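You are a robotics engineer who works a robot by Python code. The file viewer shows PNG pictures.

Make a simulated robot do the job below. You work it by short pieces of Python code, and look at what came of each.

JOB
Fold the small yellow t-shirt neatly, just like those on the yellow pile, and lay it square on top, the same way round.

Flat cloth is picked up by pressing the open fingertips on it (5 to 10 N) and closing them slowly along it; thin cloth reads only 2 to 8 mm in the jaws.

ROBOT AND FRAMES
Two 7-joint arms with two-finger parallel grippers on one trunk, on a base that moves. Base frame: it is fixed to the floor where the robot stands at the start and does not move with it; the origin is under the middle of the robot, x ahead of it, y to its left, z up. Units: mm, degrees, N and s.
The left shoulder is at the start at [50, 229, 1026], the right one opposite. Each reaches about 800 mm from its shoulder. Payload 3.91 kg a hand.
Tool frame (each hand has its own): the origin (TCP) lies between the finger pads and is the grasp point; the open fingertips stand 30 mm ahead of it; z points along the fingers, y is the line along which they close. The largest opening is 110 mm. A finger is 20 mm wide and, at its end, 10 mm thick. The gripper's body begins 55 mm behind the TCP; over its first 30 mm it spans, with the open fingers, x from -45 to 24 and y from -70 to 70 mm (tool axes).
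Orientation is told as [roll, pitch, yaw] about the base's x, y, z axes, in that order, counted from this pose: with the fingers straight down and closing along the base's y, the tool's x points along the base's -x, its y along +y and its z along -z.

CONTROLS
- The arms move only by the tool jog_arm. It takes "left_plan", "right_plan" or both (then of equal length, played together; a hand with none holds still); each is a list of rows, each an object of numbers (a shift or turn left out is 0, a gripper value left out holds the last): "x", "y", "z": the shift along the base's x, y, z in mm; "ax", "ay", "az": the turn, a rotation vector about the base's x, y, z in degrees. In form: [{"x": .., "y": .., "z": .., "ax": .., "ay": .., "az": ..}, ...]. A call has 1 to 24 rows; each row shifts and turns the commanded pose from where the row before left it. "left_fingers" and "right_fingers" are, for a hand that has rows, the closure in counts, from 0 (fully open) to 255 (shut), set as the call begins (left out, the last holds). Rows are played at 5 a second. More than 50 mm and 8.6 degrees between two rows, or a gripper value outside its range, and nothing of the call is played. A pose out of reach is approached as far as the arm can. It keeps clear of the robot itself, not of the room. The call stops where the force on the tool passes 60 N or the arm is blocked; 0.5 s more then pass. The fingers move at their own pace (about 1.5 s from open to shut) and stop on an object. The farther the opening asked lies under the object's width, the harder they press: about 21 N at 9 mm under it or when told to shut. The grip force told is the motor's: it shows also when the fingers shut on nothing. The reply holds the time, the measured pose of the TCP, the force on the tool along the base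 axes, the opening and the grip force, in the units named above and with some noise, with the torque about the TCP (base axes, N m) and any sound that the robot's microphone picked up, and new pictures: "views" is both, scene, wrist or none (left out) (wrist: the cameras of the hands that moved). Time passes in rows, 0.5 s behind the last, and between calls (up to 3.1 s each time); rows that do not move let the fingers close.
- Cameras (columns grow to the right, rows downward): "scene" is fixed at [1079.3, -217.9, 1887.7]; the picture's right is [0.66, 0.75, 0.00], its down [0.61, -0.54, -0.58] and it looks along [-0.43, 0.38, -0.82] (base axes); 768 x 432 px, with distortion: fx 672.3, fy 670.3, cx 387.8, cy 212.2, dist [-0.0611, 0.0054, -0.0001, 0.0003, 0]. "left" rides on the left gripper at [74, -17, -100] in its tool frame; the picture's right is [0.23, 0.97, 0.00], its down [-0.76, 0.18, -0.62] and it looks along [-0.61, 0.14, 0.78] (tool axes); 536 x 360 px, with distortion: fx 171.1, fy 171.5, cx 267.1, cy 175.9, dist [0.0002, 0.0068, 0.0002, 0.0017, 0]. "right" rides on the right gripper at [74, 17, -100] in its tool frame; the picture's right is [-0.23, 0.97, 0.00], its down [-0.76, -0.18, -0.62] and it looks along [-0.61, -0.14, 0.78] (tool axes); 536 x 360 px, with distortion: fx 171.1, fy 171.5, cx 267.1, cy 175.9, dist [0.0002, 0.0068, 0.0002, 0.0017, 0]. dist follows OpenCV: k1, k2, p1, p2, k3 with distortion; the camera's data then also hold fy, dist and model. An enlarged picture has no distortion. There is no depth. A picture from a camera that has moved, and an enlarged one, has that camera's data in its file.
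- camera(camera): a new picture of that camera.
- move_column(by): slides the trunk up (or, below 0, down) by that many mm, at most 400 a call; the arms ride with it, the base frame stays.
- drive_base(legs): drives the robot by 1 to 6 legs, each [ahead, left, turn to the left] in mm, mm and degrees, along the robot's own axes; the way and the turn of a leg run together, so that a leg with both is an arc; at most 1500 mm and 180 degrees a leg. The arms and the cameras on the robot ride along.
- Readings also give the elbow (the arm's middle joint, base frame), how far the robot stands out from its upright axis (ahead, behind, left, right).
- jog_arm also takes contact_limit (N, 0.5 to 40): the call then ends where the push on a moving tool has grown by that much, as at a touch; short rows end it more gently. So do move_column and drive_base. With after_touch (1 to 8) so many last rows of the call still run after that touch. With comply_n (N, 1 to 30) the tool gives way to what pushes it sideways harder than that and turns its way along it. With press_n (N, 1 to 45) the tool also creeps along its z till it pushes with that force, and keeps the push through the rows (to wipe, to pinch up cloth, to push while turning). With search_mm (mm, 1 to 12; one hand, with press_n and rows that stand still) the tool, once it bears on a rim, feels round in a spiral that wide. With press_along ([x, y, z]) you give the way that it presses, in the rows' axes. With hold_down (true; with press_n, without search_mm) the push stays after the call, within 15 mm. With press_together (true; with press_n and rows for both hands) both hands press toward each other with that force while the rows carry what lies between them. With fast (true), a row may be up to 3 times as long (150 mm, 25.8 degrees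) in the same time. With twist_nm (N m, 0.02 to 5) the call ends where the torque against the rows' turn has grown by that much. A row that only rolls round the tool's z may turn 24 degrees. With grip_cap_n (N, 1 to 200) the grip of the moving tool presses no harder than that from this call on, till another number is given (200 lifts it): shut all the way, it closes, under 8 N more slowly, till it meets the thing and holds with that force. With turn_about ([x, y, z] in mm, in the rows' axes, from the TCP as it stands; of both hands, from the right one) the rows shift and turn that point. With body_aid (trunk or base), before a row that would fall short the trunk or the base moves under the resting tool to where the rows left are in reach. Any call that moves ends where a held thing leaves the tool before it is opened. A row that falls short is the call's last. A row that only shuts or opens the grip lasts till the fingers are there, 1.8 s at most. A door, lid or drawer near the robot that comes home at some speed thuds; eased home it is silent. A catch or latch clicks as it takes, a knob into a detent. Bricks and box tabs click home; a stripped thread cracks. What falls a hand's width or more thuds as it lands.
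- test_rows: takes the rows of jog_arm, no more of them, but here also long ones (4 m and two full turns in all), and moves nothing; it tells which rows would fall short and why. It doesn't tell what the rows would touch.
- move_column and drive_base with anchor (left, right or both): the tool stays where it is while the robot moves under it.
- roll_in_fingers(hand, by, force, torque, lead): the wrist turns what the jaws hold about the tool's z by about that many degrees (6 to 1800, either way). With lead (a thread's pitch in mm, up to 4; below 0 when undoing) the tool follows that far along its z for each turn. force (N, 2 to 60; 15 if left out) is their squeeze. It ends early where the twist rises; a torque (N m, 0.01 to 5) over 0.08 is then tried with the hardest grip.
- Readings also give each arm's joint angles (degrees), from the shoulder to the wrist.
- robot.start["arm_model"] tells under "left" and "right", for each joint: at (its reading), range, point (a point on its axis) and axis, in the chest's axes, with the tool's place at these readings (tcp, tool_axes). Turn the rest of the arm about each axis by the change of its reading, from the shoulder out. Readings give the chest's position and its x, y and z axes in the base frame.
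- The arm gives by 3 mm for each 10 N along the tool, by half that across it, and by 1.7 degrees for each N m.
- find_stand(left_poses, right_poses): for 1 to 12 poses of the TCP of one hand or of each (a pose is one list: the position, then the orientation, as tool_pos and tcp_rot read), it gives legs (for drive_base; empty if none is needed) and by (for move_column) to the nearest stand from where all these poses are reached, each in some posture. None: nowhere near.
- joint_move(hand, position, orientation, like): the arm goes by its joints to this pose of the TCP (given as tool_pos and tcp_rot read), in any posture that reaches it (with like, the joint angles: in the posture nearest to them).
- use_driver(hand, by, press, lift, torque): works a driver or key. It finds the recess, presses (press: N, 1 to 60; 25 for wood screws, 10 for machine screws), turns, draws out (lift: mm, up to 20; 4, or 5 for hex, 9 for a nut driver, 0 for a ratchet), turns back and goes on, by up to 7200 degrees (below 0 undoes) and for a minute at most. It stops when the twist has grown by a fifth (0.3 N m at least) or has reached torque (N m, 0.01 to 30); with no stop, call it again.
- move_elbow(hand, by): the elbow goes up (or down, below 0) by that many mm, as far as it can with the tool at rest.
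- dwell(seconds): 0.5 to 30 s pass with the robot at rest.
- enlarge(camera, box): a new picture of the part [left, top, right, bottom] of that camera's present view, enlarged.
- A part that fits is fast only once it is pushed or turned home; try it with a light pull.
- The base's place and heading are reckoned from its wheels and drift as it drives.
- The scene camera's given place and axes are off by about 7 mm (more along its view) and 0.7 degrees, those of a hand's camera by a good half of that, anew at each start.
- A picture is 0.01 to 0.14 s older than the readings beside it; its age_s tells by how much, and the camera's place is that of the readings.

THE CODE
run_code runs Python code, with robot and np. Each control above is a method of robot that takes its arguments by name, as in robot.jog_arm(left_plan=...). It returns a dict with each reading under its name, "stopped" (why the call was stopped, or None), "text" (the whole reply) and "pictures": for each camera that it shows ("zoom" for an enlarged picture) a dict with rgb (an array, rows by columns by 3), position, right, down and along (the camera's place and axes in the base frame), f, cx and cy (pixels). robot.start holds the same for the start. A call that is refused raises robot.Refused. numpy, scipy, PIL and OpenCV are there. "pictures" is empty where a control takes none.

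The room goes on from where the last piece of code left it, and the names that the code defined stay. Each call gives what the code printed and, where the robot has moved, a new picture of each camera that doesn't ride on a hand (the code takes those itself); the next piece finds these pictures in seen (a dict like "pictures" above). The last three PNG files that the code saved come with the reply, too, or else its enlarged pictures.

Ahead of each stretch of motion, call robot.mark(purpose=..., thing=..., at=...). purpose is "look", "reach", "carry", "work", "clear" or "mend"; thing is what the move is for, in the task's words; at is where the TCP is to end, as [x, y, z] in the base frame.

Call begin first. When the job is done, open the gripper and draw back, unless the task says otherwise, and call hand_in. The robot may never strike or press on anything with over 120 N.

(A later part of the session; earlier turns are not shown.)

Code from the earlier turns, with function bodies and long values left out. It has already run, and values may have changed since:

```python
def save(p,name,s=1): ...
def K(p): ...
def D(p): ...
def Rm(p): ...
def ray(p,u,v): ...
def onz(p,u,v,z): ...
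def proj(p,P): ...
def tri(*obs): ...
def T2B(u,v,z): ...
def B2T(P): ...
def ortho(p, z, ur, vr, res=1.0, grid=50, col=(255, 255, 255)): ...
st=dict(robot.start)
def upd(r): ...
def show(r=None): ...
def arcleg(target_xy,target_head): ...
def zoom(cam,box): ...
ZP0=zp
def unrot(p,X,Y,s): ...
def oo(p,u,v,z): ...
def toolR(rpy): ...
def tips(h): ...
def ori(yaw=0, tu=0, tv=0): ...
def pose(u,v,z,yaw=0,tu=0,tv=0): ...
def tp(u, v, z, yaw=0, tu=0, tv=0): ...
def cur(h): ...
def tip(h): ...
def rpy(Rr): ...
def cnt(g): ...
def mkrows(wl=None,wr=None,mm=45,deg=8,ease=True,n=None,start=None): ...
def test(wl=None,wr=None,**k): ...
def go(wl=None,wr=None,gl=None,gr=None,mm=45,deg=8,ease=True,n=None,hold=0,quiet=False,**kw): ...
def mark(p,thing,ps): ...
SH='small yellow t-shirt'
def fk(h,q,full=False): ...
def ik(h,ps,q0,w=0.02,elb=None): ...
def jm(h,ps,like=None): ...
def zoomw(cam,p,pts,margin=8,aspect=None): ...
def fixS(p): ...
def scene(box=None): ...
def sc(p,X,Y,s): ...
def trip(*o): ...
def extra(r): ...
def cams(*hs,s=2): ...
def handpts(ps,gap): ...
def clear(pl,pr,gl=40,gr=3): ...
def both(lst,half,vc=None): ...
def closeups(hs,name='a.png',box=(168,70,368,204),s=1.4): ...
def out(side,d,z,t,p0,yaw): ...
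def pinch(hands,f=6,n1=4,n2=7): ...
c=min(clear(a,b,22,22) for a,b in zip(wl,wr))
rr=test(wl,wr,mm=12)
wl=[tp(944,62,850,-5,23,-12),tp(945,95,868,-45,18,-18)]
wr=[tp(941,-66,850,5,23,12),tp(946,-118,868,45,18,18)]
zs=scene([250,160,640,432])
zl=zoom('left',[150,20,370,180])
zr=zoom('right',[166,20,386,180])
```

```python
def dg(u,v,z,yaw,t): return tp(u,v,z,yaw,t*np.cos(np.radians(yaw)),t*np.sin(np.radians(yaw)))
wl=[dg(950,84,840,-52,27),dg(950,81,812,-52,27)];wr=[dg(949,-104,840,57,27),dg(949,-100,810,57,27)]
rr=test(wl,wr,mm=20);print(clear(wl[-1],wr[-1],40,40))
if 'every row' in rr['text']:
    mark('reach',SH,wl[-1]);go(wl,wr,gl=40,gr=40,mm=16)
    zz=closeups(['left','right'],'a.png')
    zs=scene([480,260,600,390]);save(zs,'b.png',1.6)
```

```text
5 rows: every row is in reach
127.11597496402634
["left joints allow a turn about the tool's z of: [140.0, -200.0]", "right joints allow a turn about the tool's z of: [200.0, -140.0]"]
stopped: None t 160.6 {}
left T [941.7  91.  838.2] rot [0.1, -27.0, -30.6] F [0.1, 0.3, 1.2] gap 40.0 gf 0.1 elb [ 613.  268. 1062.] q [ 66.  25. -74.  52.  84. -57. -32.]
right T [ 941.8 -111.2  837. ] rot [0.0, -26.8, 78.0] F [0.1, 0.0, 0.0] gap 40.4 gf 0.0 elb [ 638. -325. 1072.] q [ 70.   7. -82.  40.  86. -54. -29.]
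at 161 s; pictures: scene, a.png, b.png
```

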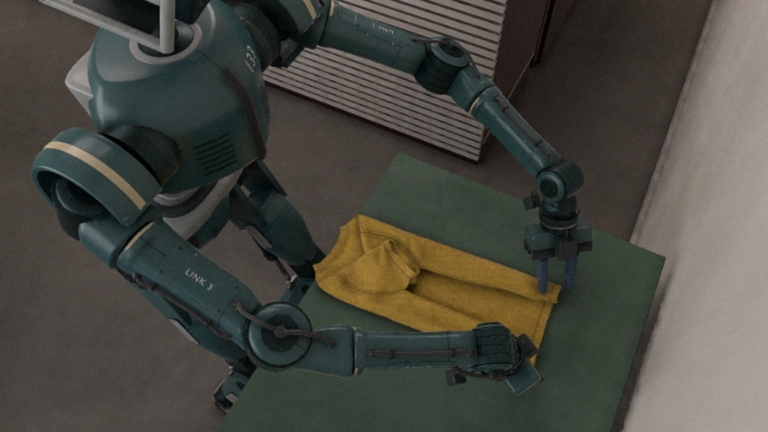

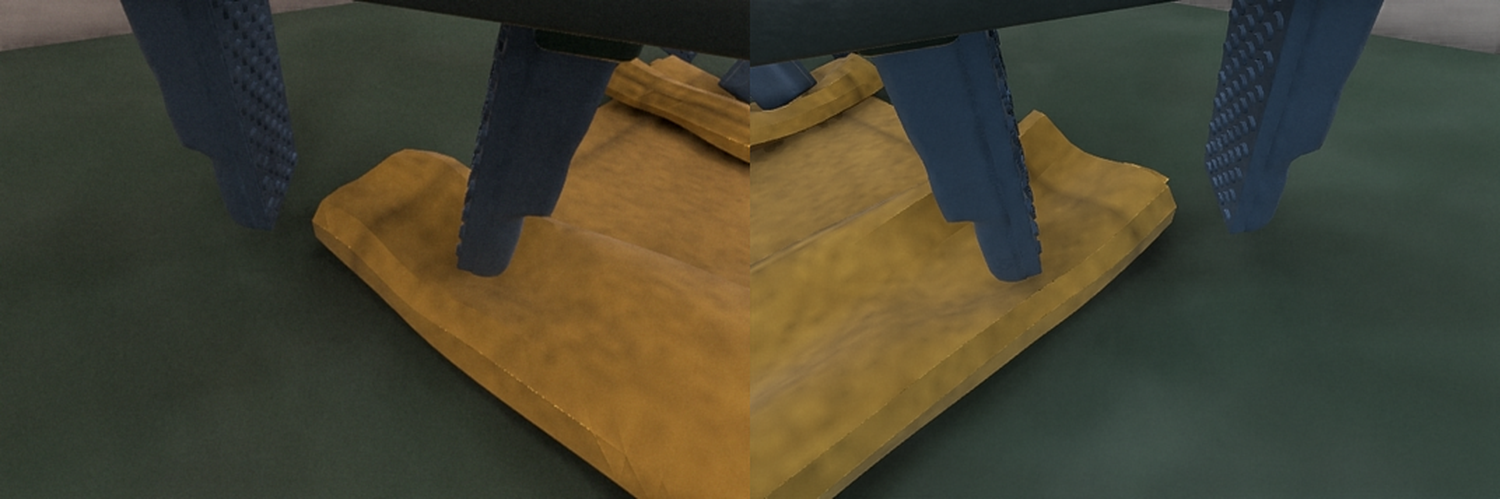

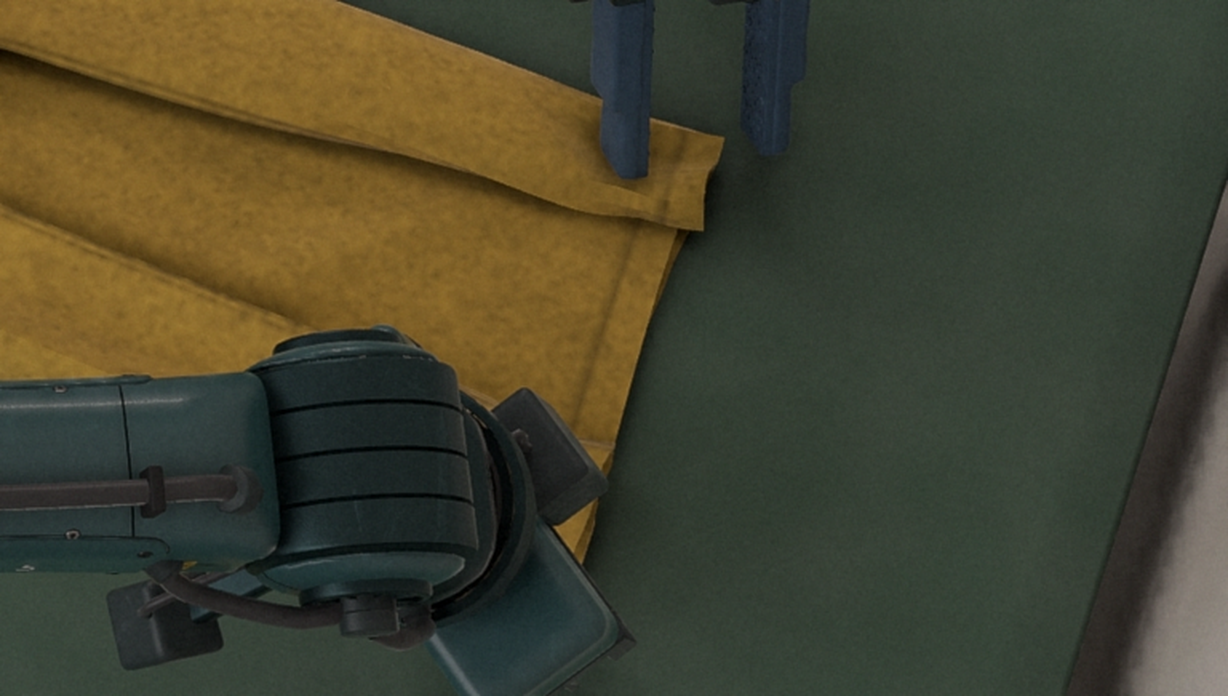

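```python
ok=pinch(['left','right'],f=7)
zz=closeups(['left','right'],'a.png')
if ok:
    wl=[dg(944,73,835,-56,27),dg(928,70,880,-62,27)];wr=[dg(945,-94,833,61,27),dg(933,-96,878,67,27)]
    mark('work',SH,wl[-1]);go(wl,wr,mm=22)
    L,R=cams('left','right')
```

```text
press None [('left', array([950.2,  80. , 809.8]), [-0.3, 0.9, 6.0]), ('right', array([ 949.1, -100.1,  805.6]), [0.0, -1.2, 6.9])]
close None [('left', array([949.8,  78.6, 809.5]), [-0.5, -0.9, 6.8], 3.7, 21.0), ('right', array([948.9, -98.2, 805.5]), [-1.9, 0.5, 7.1], 3.1, 21.3)]
["left joints allow a turn about the tool's z of: [130.0, -210.0]", "right joints allow a turn about the tool's z of: [200.0, -130.0]"]
stopped: None t 165.6 {}
left T [921.9  84.  902.7] rot [0.3, -26.5, -40.6] F [0.3, -0.3, -0.6] gap 3.5 gf 21.0 elb [ 611.  290. 1085.] q [ 70.  30. -71.  62.  86. -67. -35.]
right T [ 927.8 -110.5  900.4] rot [-0.2, -26.8, 87.9] F [-0.2, 0.5, -0.3] gap 3.0 gf 21.3 elb [ 642. -352. 1095.] q [ 74.  12. -78.  50.  87. -63. -34.]
at 166 s; pictures: scene, a.png, l.png, r.png
```

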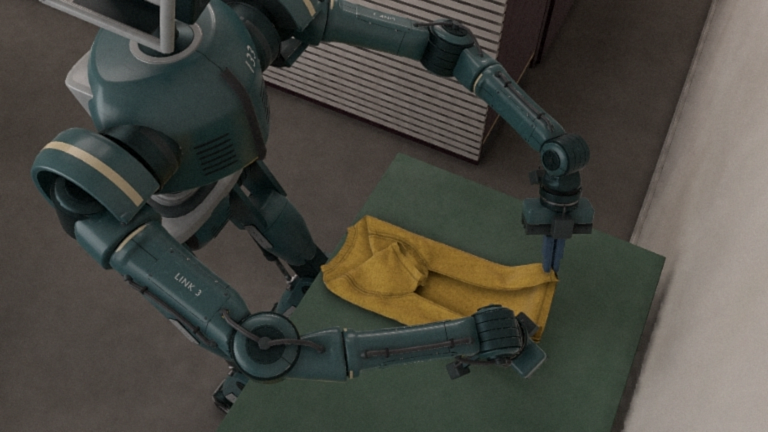

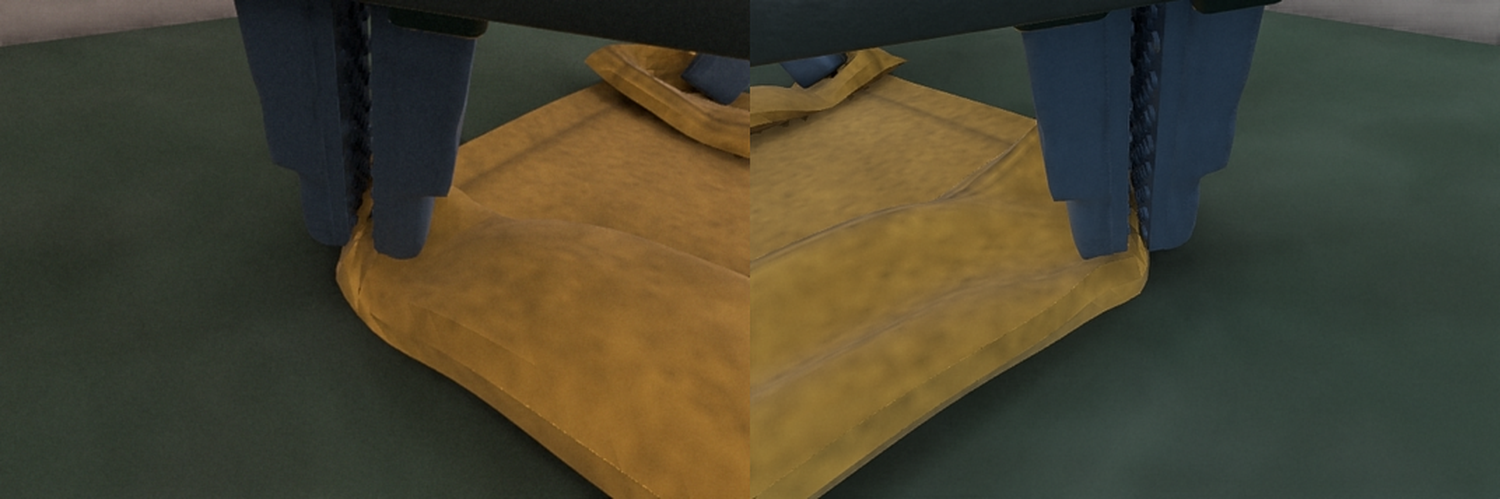

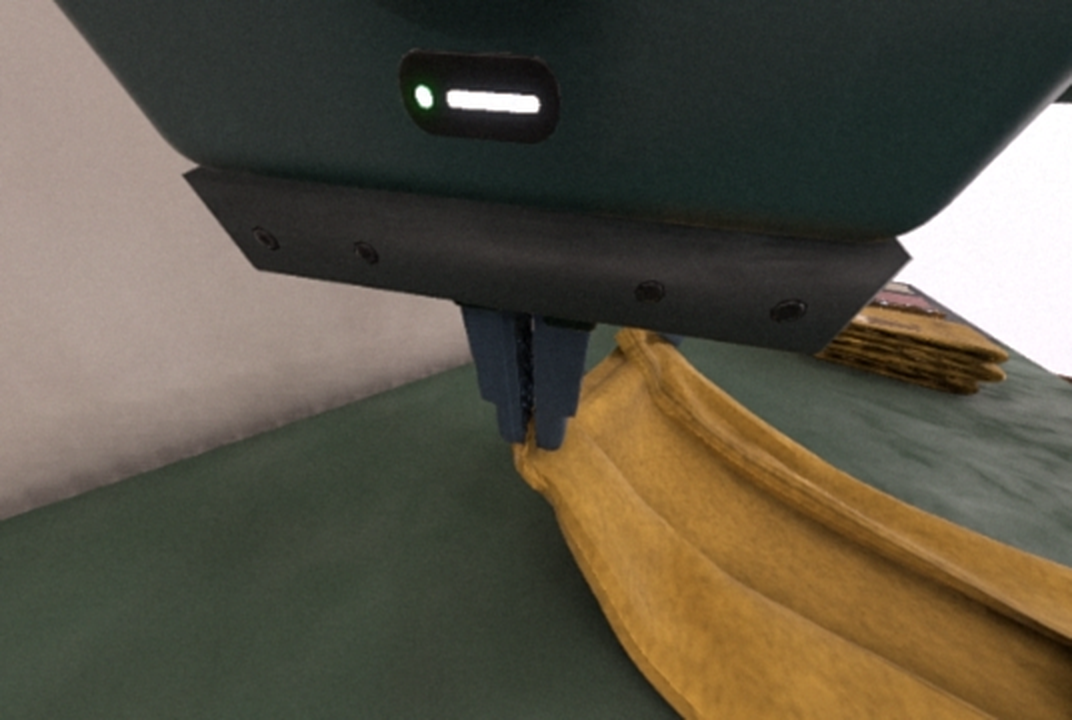

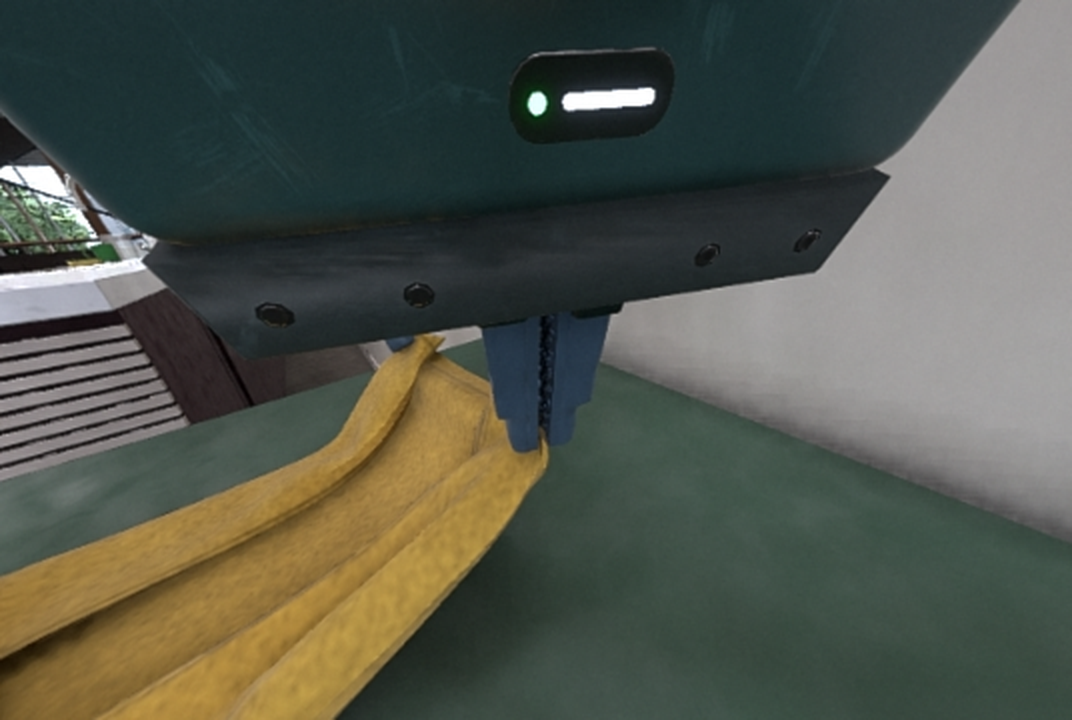

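```python
zs=scene([290,180,600,400]);save(ortho(zs,806,(500,1000),(-200,150),0.5),'o.png')
```

```text
at 166 s; pictures: o.png
```

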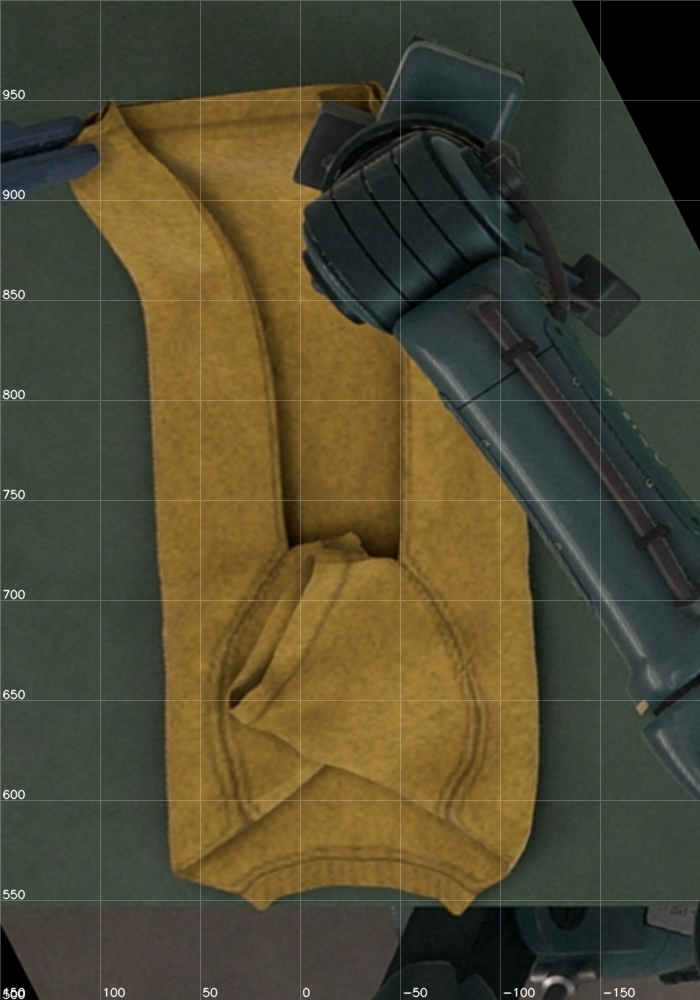

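```python
arc=[(880,942,70,27,8),(795,978,80,27,5),(700,968,88,26,3),(625,916,90,24,4),(597,868,90,22,5),(589,838,90,22,6)]
wl=[];wr=[]
for u,z,yw,t,tu in arc:
    vc=-27+(u-585)*14/345
    wl.append(tp(u-3,vc+83,z+1,-yw+2,tu,-t));wr.append(tp(u+3,vc-83,z-1,yw+2,tu,t))
rr=test(wl,wr,mm=26)
if 'every row' in rr['text']:
    mark('work',SH,wl[-1]);go(wl,wr,mm=26)
    zs=scene([290,180,600,400]);save(ortho(zs,815,(500,850),(-200,150),0.4),'o.png')
    L,R=cams('left','right')
```

```text
19 rows: every row is in reach
["left joints allow a turn about the tool's z of: [180.0, -230.0]", "right joints allow a turn about the tool's z of: [220.0, -230.0]"]
stopped: None t 170.6 {}
left T [583.5  67.3 867.5] rot [5.3, -22.5, -68.1] F [0.2, 0.1, -0.2] gap 3.4 gf 21.1 elb [ 468.  422. 1078.] q [ 50.  64. -80. 138.  59. -62. -14.]
right T [ 588.7 -120.4  864.4] rot [-6.6, -21.5, 114.4] F [0.0, 0.2, 0.0] gap 3.0 gf 21.2 elb [ 565. -491. 1059.] q [ 62.  40. -94. 132.  53. -67.   2.]
at 171 s; pictures: scene, o.png, l.png, r.png
```

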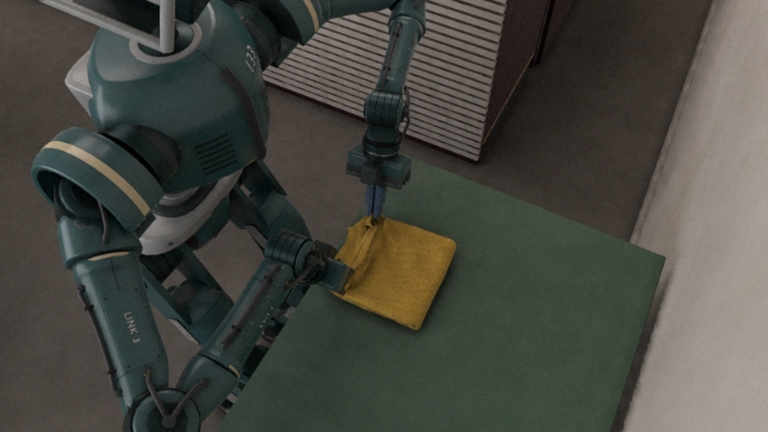

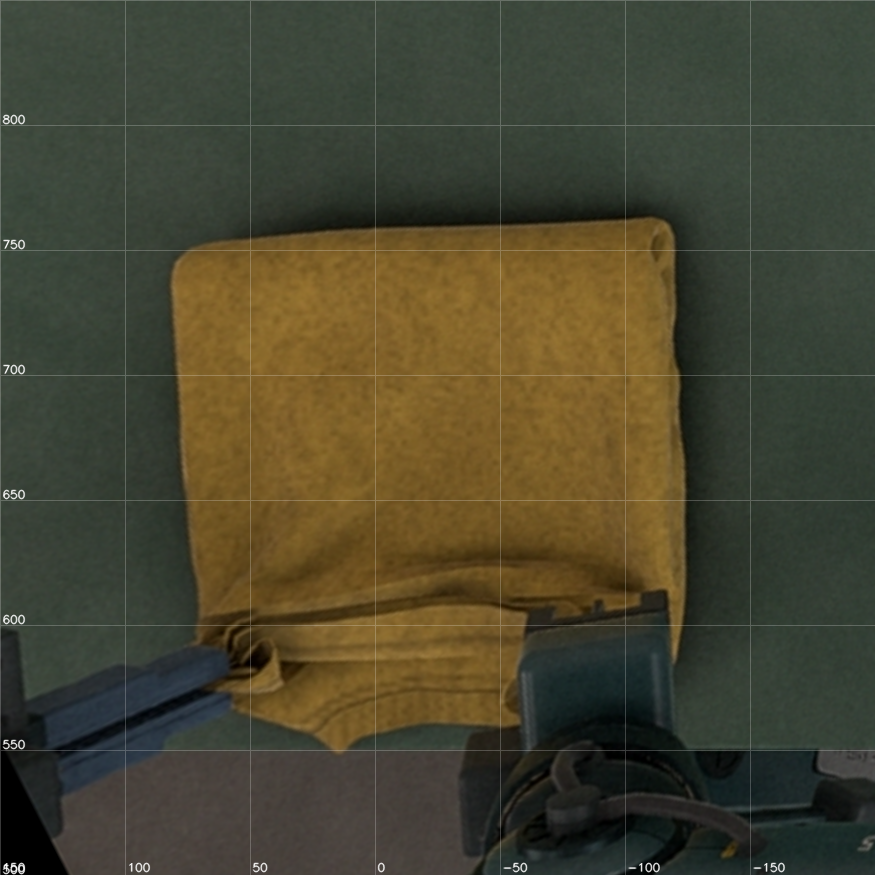

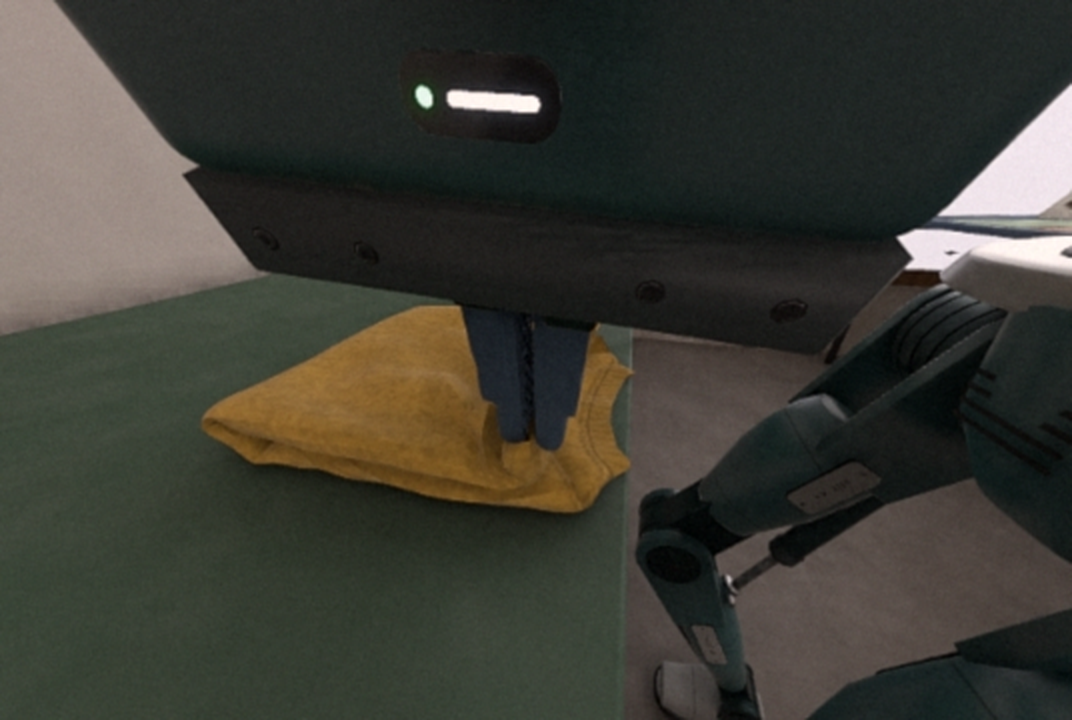

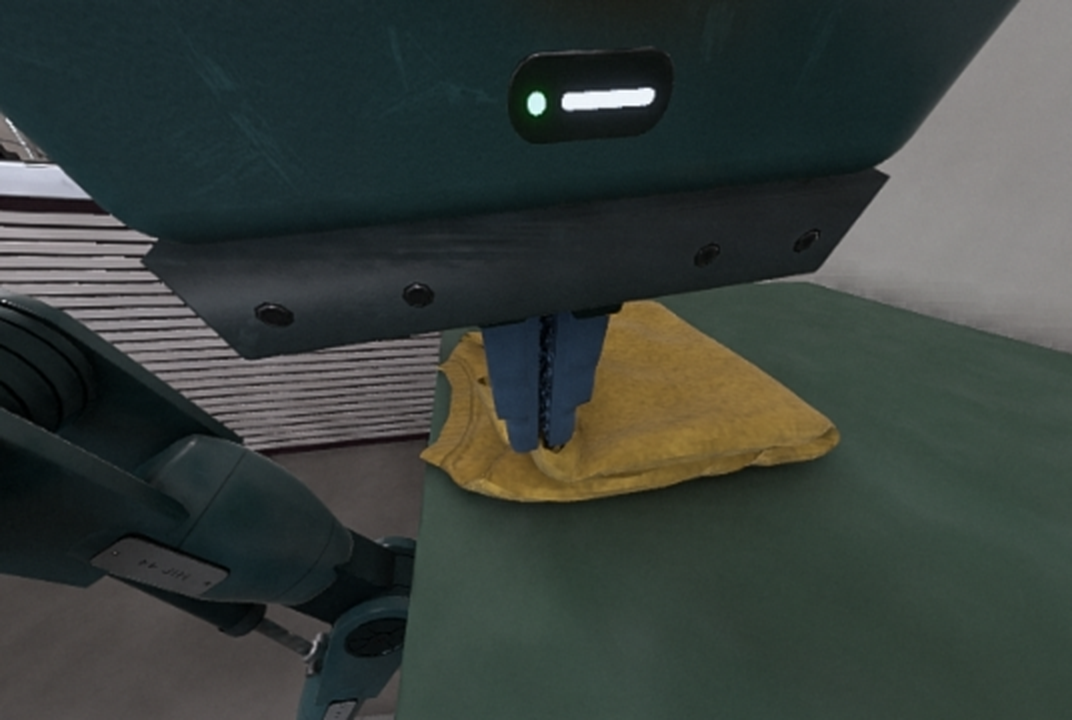

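```python
z1=scene([320,205,470,335]);save(z1,'a.png',1.9)
zz=closeups(['left','right'],'b.png',box=(168,70,368,204),s=1.5)
```

```text
at 171 s; pictures: a.png, b.png
```

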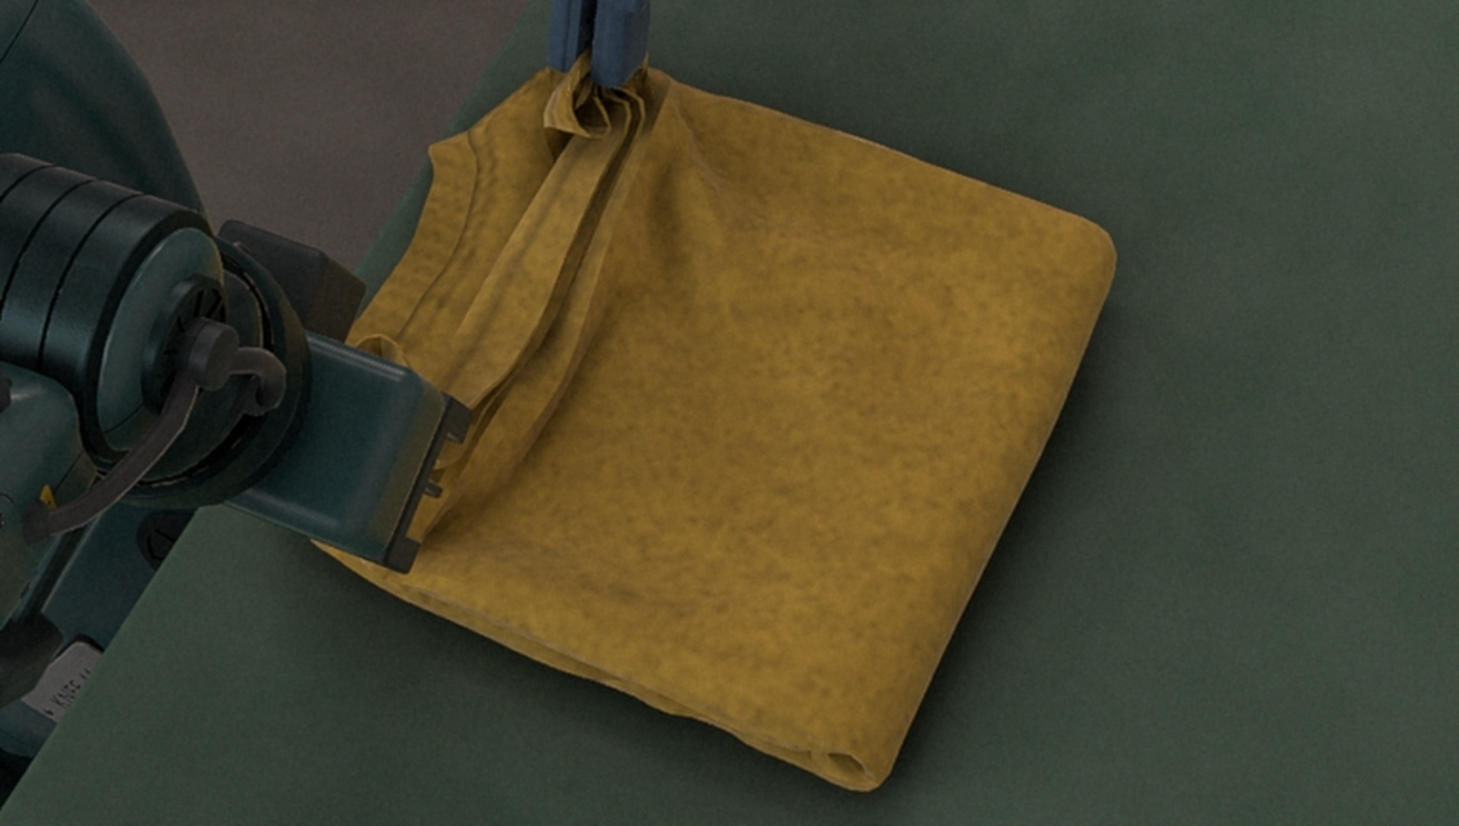

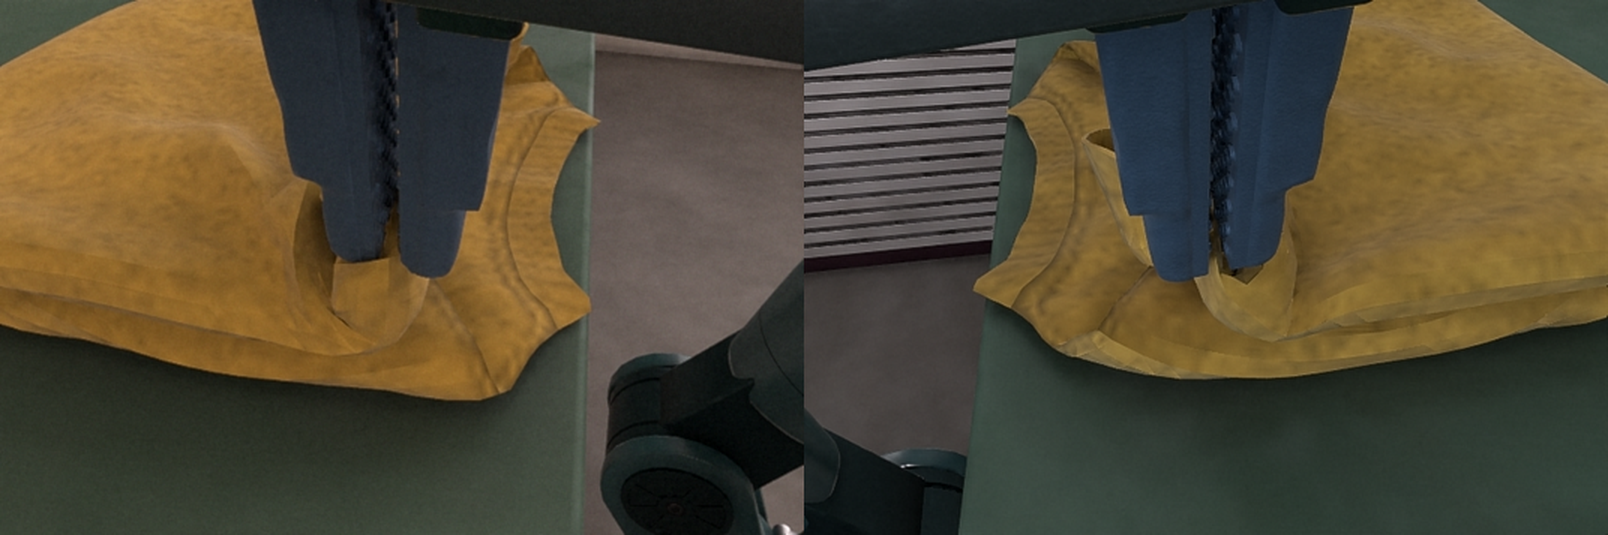

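```python
w1=[tp(580,56,838,-88,2,-22),tp(564,56,834,-88,-3,-20)];w2=[tp(586,-110,836,92,2,22),tp(570,-110,832,92,-3,20)]
wl=[tp(566,62,875,-88,-4,-18),tp(660,62,905,-88,-2,-16),tp(752,58,880,-88,0,-15)]
wr=[tp(572,-116,873,92,-4,18),tp(666,-108,905,92,-2,16),tp(758,-100,880,92,0,15)]
rr=test(w1+wl,w2+wr,mm=25)
if 'every row' in rr['text']:
    mark('clear',SH,w1[-1])
    r=upd(robot.jog_arm(left_plan=[{'x':0}],right_plan=[{'x':0}],left_fingers=cnt(20),right_fingers=cnt(20)))
    go(w1,w2,mm=12,quiet=True)
    mark('reach',SH,wl[-1]);go(wl,wr,gl=48,gr=48,mm=35)
    zs=scene([290,180,600,400]);save(ortho(zs,815,(500,850),(-200,150),0.4),'o.png')
    L,R=cams('left','right')
```

```text
12 rows: every row is in reach
["left joints allow a turn about the tool's z of: [160.0, -190.0]", "right joints allow a turn about the tool's z of: [210.0, -210.0]"]
["left joints allow a turn about the tool's z of: [140.0, -200.0]", "right joints allow a turn about the tool's z of: [200.0, -140.0]"]
stopped: None t 174.7 {}
left T [752.5  66.2 909. ] rot [-1.0, -14.6, -66.7] F [0.1, -0.2, -0.2] gap 47.4 gf 0.1 elb [ 571.  352. 1091.] q [ 68.  44. -76. 101.  83. -80. -33.]
right T [ 758.8 -108.2  908.7] rot [-0.3, -15.1, 113.4] F [-0.3, -0.2, 0.0] gap 48.0 gf 0.0 elb [ 623. -425. 1106.] q [ 76.  26. -86.  94.  84. -74. -26.]
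at 175 s; pictures: scene, o.png, l.png, r.png
```

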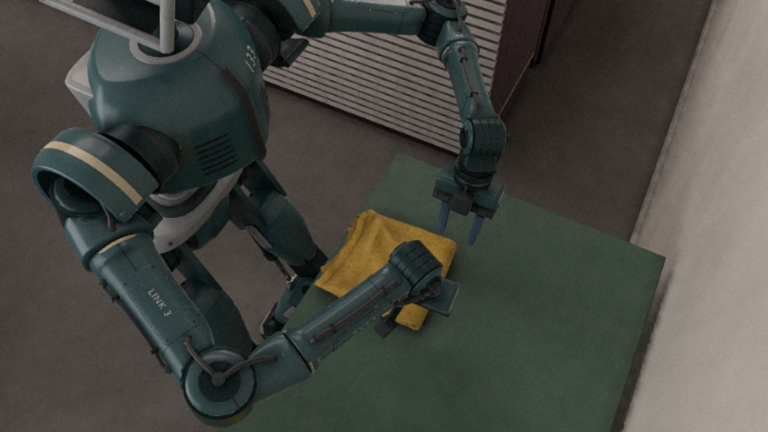

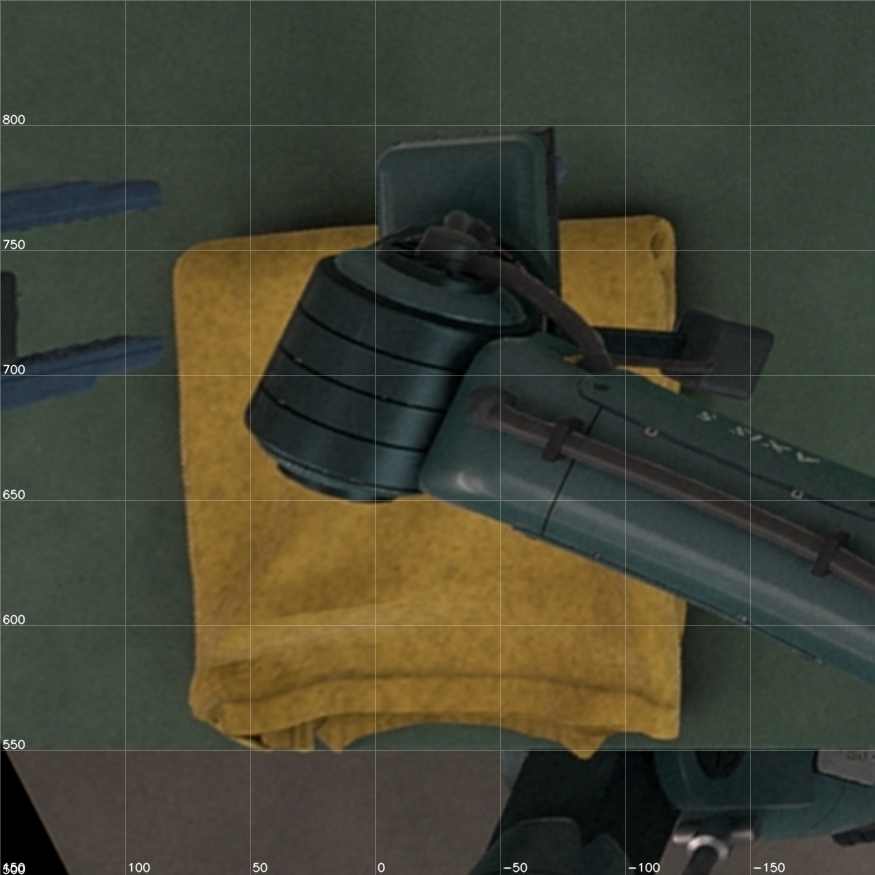

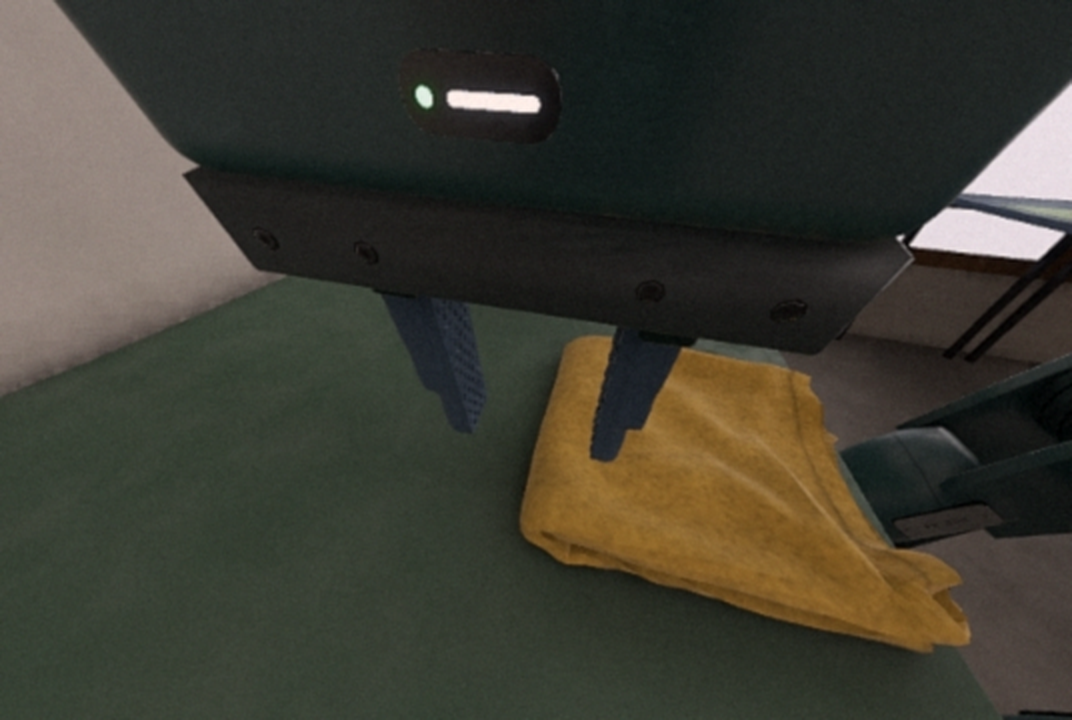

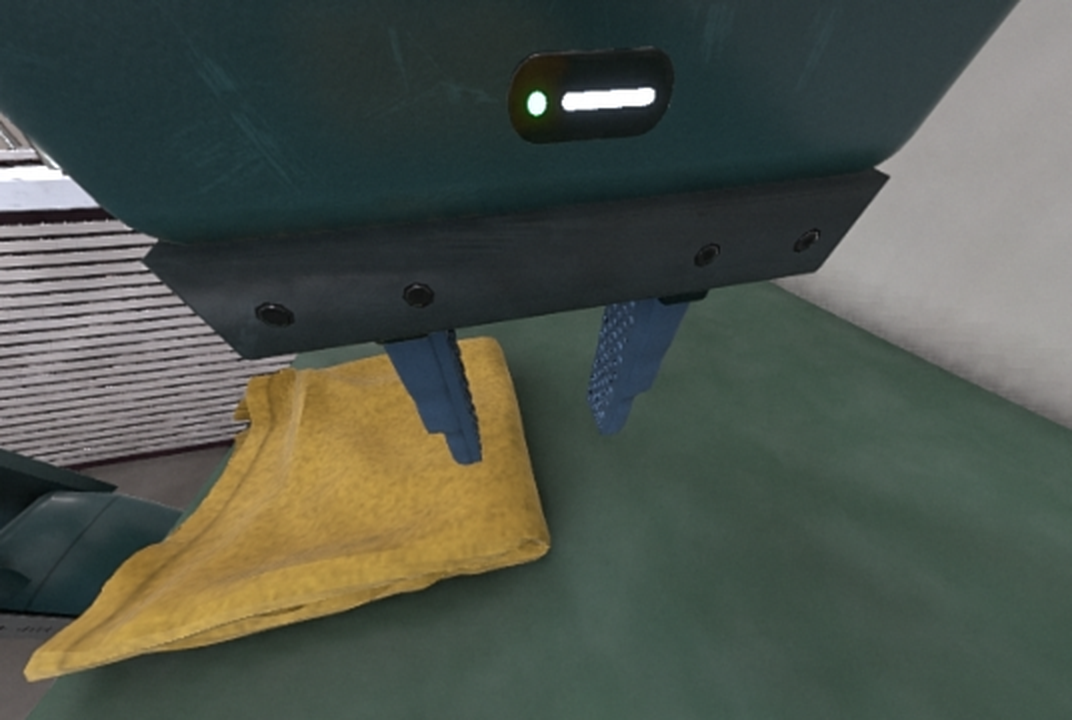

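```python
import inspect
print(tip('left'),tip('right'))
P=cams('left','right')
```

```text
[752.27791178  58.58455759 879.97314649] [ 758.68808004 -100.41923126  879.73621811]
at 175 s; pictures: l.png, r.png
```

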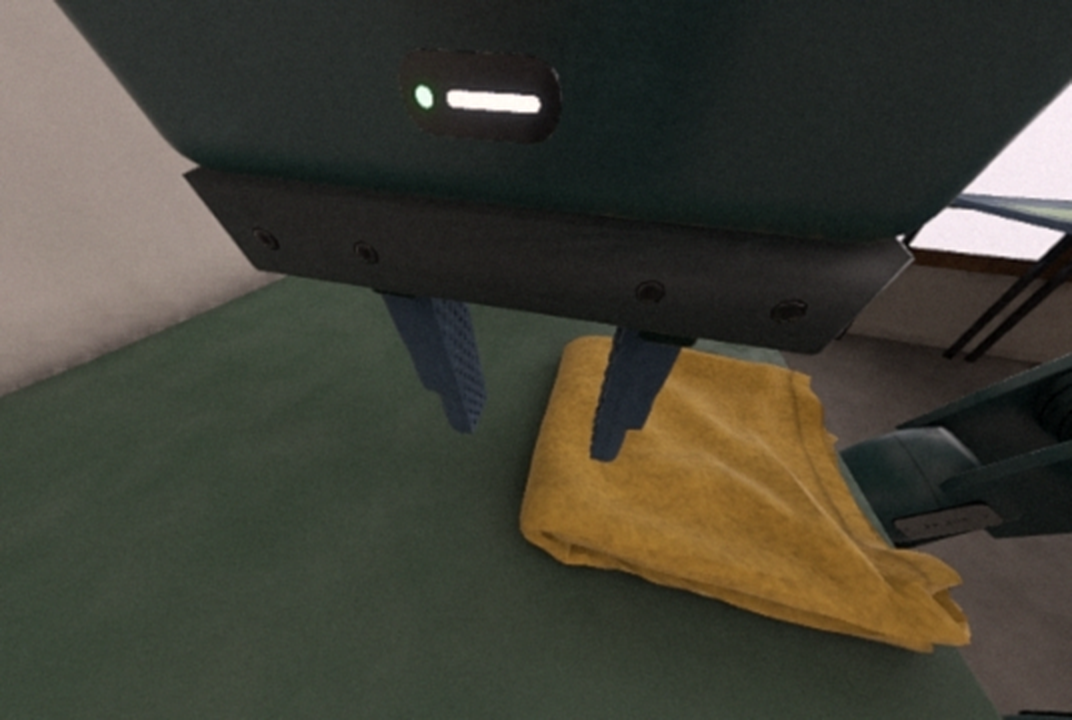

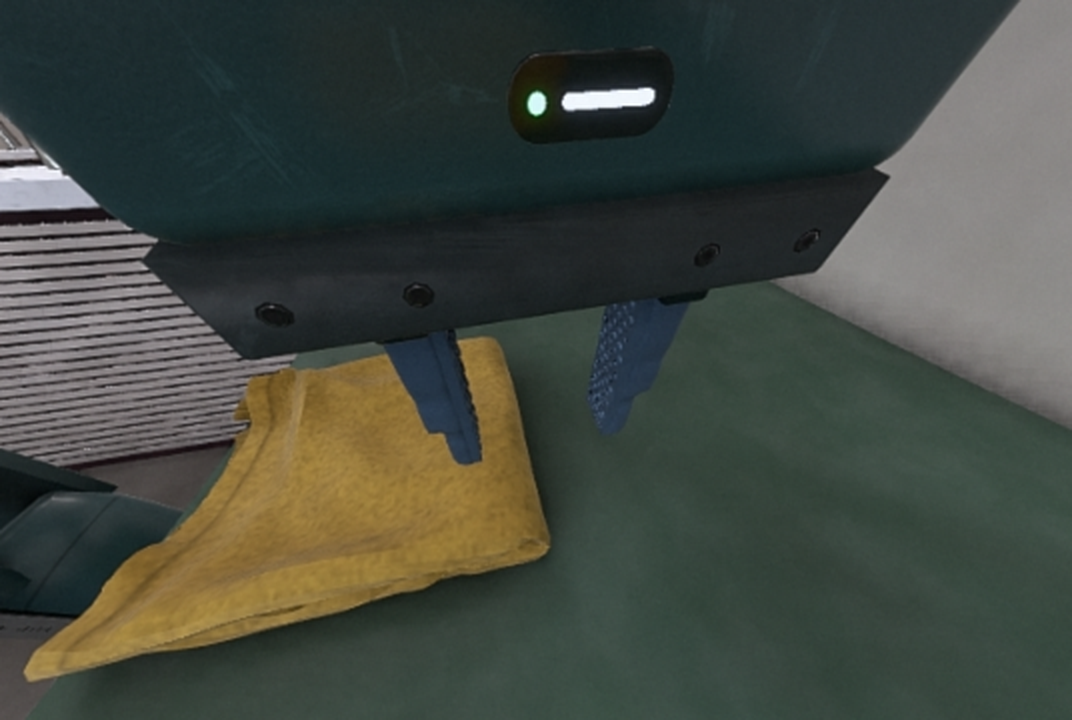

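```python
S=scene()
a=ortho(P[0],812,(500,850),(-200,150),0.6)
b=ortho(P[1],812,(500,850),(-200,150),0.6)
save(np.hstack([a,b]),'a.png',1)
save(S['rgb'],'s.png',1.5)
save(np.rot90(ZP0['rgb'],2),'z.png',1)
print({k:v for k,v in st.items() if k not in ('text','pictures')})
```

```text
{'stopped': None, 'clock': 174.7, 'left_tool_pos': [677.1, 335.0, 909.0], 'left_tcp_rot': [-1.0, -14.6, -66.7], 'left_ft_force': [0.1, -0.2, -0.2], 'left_wrist_torque': [0.0, 0.01, 0.0], 'left_finger_gap': 47.4, 'left_grip_force': 0.1, 'left_joint angles': [68.2, 43.5, -76.4, 101.4, 83.1, -79.6, -32.8], 'left_elbow': [404.0, 535.0, 1091.1], 'right_tool_pos': [746.3, 174.8, 908.7], 'right_tcp_rot': [-0.3, -15.1, 113.4], 'right_ft_force': [-0.3, -0.2, 0.0], 'right_wrist_torque': [0.02, -0.05, -0.03], 'right_finger_gap': 48.0, 'right_grip_force': 0.0, 'right_joint angles': [75.8, 26.4, -86.3, 93.5, 83.5, -74.4, -26.3], 'right_elbow': [735.0, -169.9, 1106.1], 'trunk travel left (down, up)': [-395.0, 108.0], 'robot x, y, heading': [302.4, 40.5, 21.1], 'stands out': [520.0, 300.0, 490.0, 410.0], 'chest position': [303.3, 37.5, 1175.0], 'chest axes': [[0.9329, 0.3602, 0.0001], [-0.3602, 0.9329, 0.0001], [-0.0001, -0.0001, 1.0]], 'arm_model': {'left': {'at': [-18.73, 139.45, 40.58, 83.98, 135.67, -103.31, 25.74], 'range': [[-66.0, 170.0], [-23.0, 147.0], [-147.0, 147.0], [2.0, 144.0], [-164.0, 164.0], [-115.0, 115.0], [-172.0, 172.0]], 'point': [[50.0, 164.6, 0.0], [50.0, 229.0, 0.0], [72.7, 289.5, 66.9], [142.7, 420.7, 226.2], [229.9, 394.0, 262.4], [408.6, 307.6, 309.5], [408.8, 307.8, 254.5]], 'axis': [[0.0, -1.0, 0.0], [0.947, 0.0, -0.3211], [-0.244, -0.6502, -0.7196], [0.4574, 0.5771, -0.6765], [-0.876, 0.4233, -0.2311], [-0.4341, -0.9008, -0.0047], [-0.0029, -0.0038, 1.0]], 'slides': [False, False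, False, False, False, False, False], 'tcp': [409.1, 308.3, 119.5], 'tool_axes': [[-1.0, -0.0002, -0.0029], [-0.0002, 1.0, 0.0038], [0.0029, 0.0038, -1.0]]}, 'right': {'at': [129.66, 17.7, -106.02, 74.25, -53.4, 98.09, -125.84], 'range': [[-66.0, 170.0], [-23.0, 147.0], [-147.0, 147.0], [2.0, 144.0], [-164.0, 164.0], [-115.0, 115.0], [-172.0, 172.0]], 'point': [[50.0, -164.6, 0.0], [50.0, -229.0, 0.0], [118.2, -257.3, 56.5], [285.4, -305.0, 188.0], [353.5, -239.1, 213.3], [472.8, -76.1, 241.9], [472.9, -76.2, 186.9]], 'axis': [[0.0, -1.0, 0.0], [0.6383, 0.0, -0.7698], [0.7334, -0.3041, 0.608], [-0.5489, 0.2628, 0.7935], [0.5851, 0.7988, 0.1402], [-0.8065, 0.5912, -0.0024], [0.0016, -0.0018, -1.0]], 'slides': [False, False, False, False, False, False, False], 'tcp': [473.1, -76.5, 51.9], 'tool_axes': [[-1.0, 0.007, -0.0016], [0.007, 1.0, -0.0018], [0.0016, -0.0018, -1.0]]}}, "left joints allow a turn about the tool's z of": [140.0, -200.0], 'a touch in row 8; it went on from row 10': '', 'left_mean force': [0.12, 0.03, -0.11], 'right_mean force': [0.01, 0.07, 0.09], "right joints allow a turn about the tool's z of": [200.0, -140.0], 'stopped in row 5 (right hand)': "the force on the tool changed by as much as was asked; the commanded pose now lies on the row's line, as far along as the tool got", 'left hand out of reach, approached as far as the arm can': 'row 1 (row 1: joint 4 at its end (1 is at the shoulder); short by 7.0 mm and 1.0 degrees)'}
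at 175 s; pictures: a.png, s.png, z.png
```

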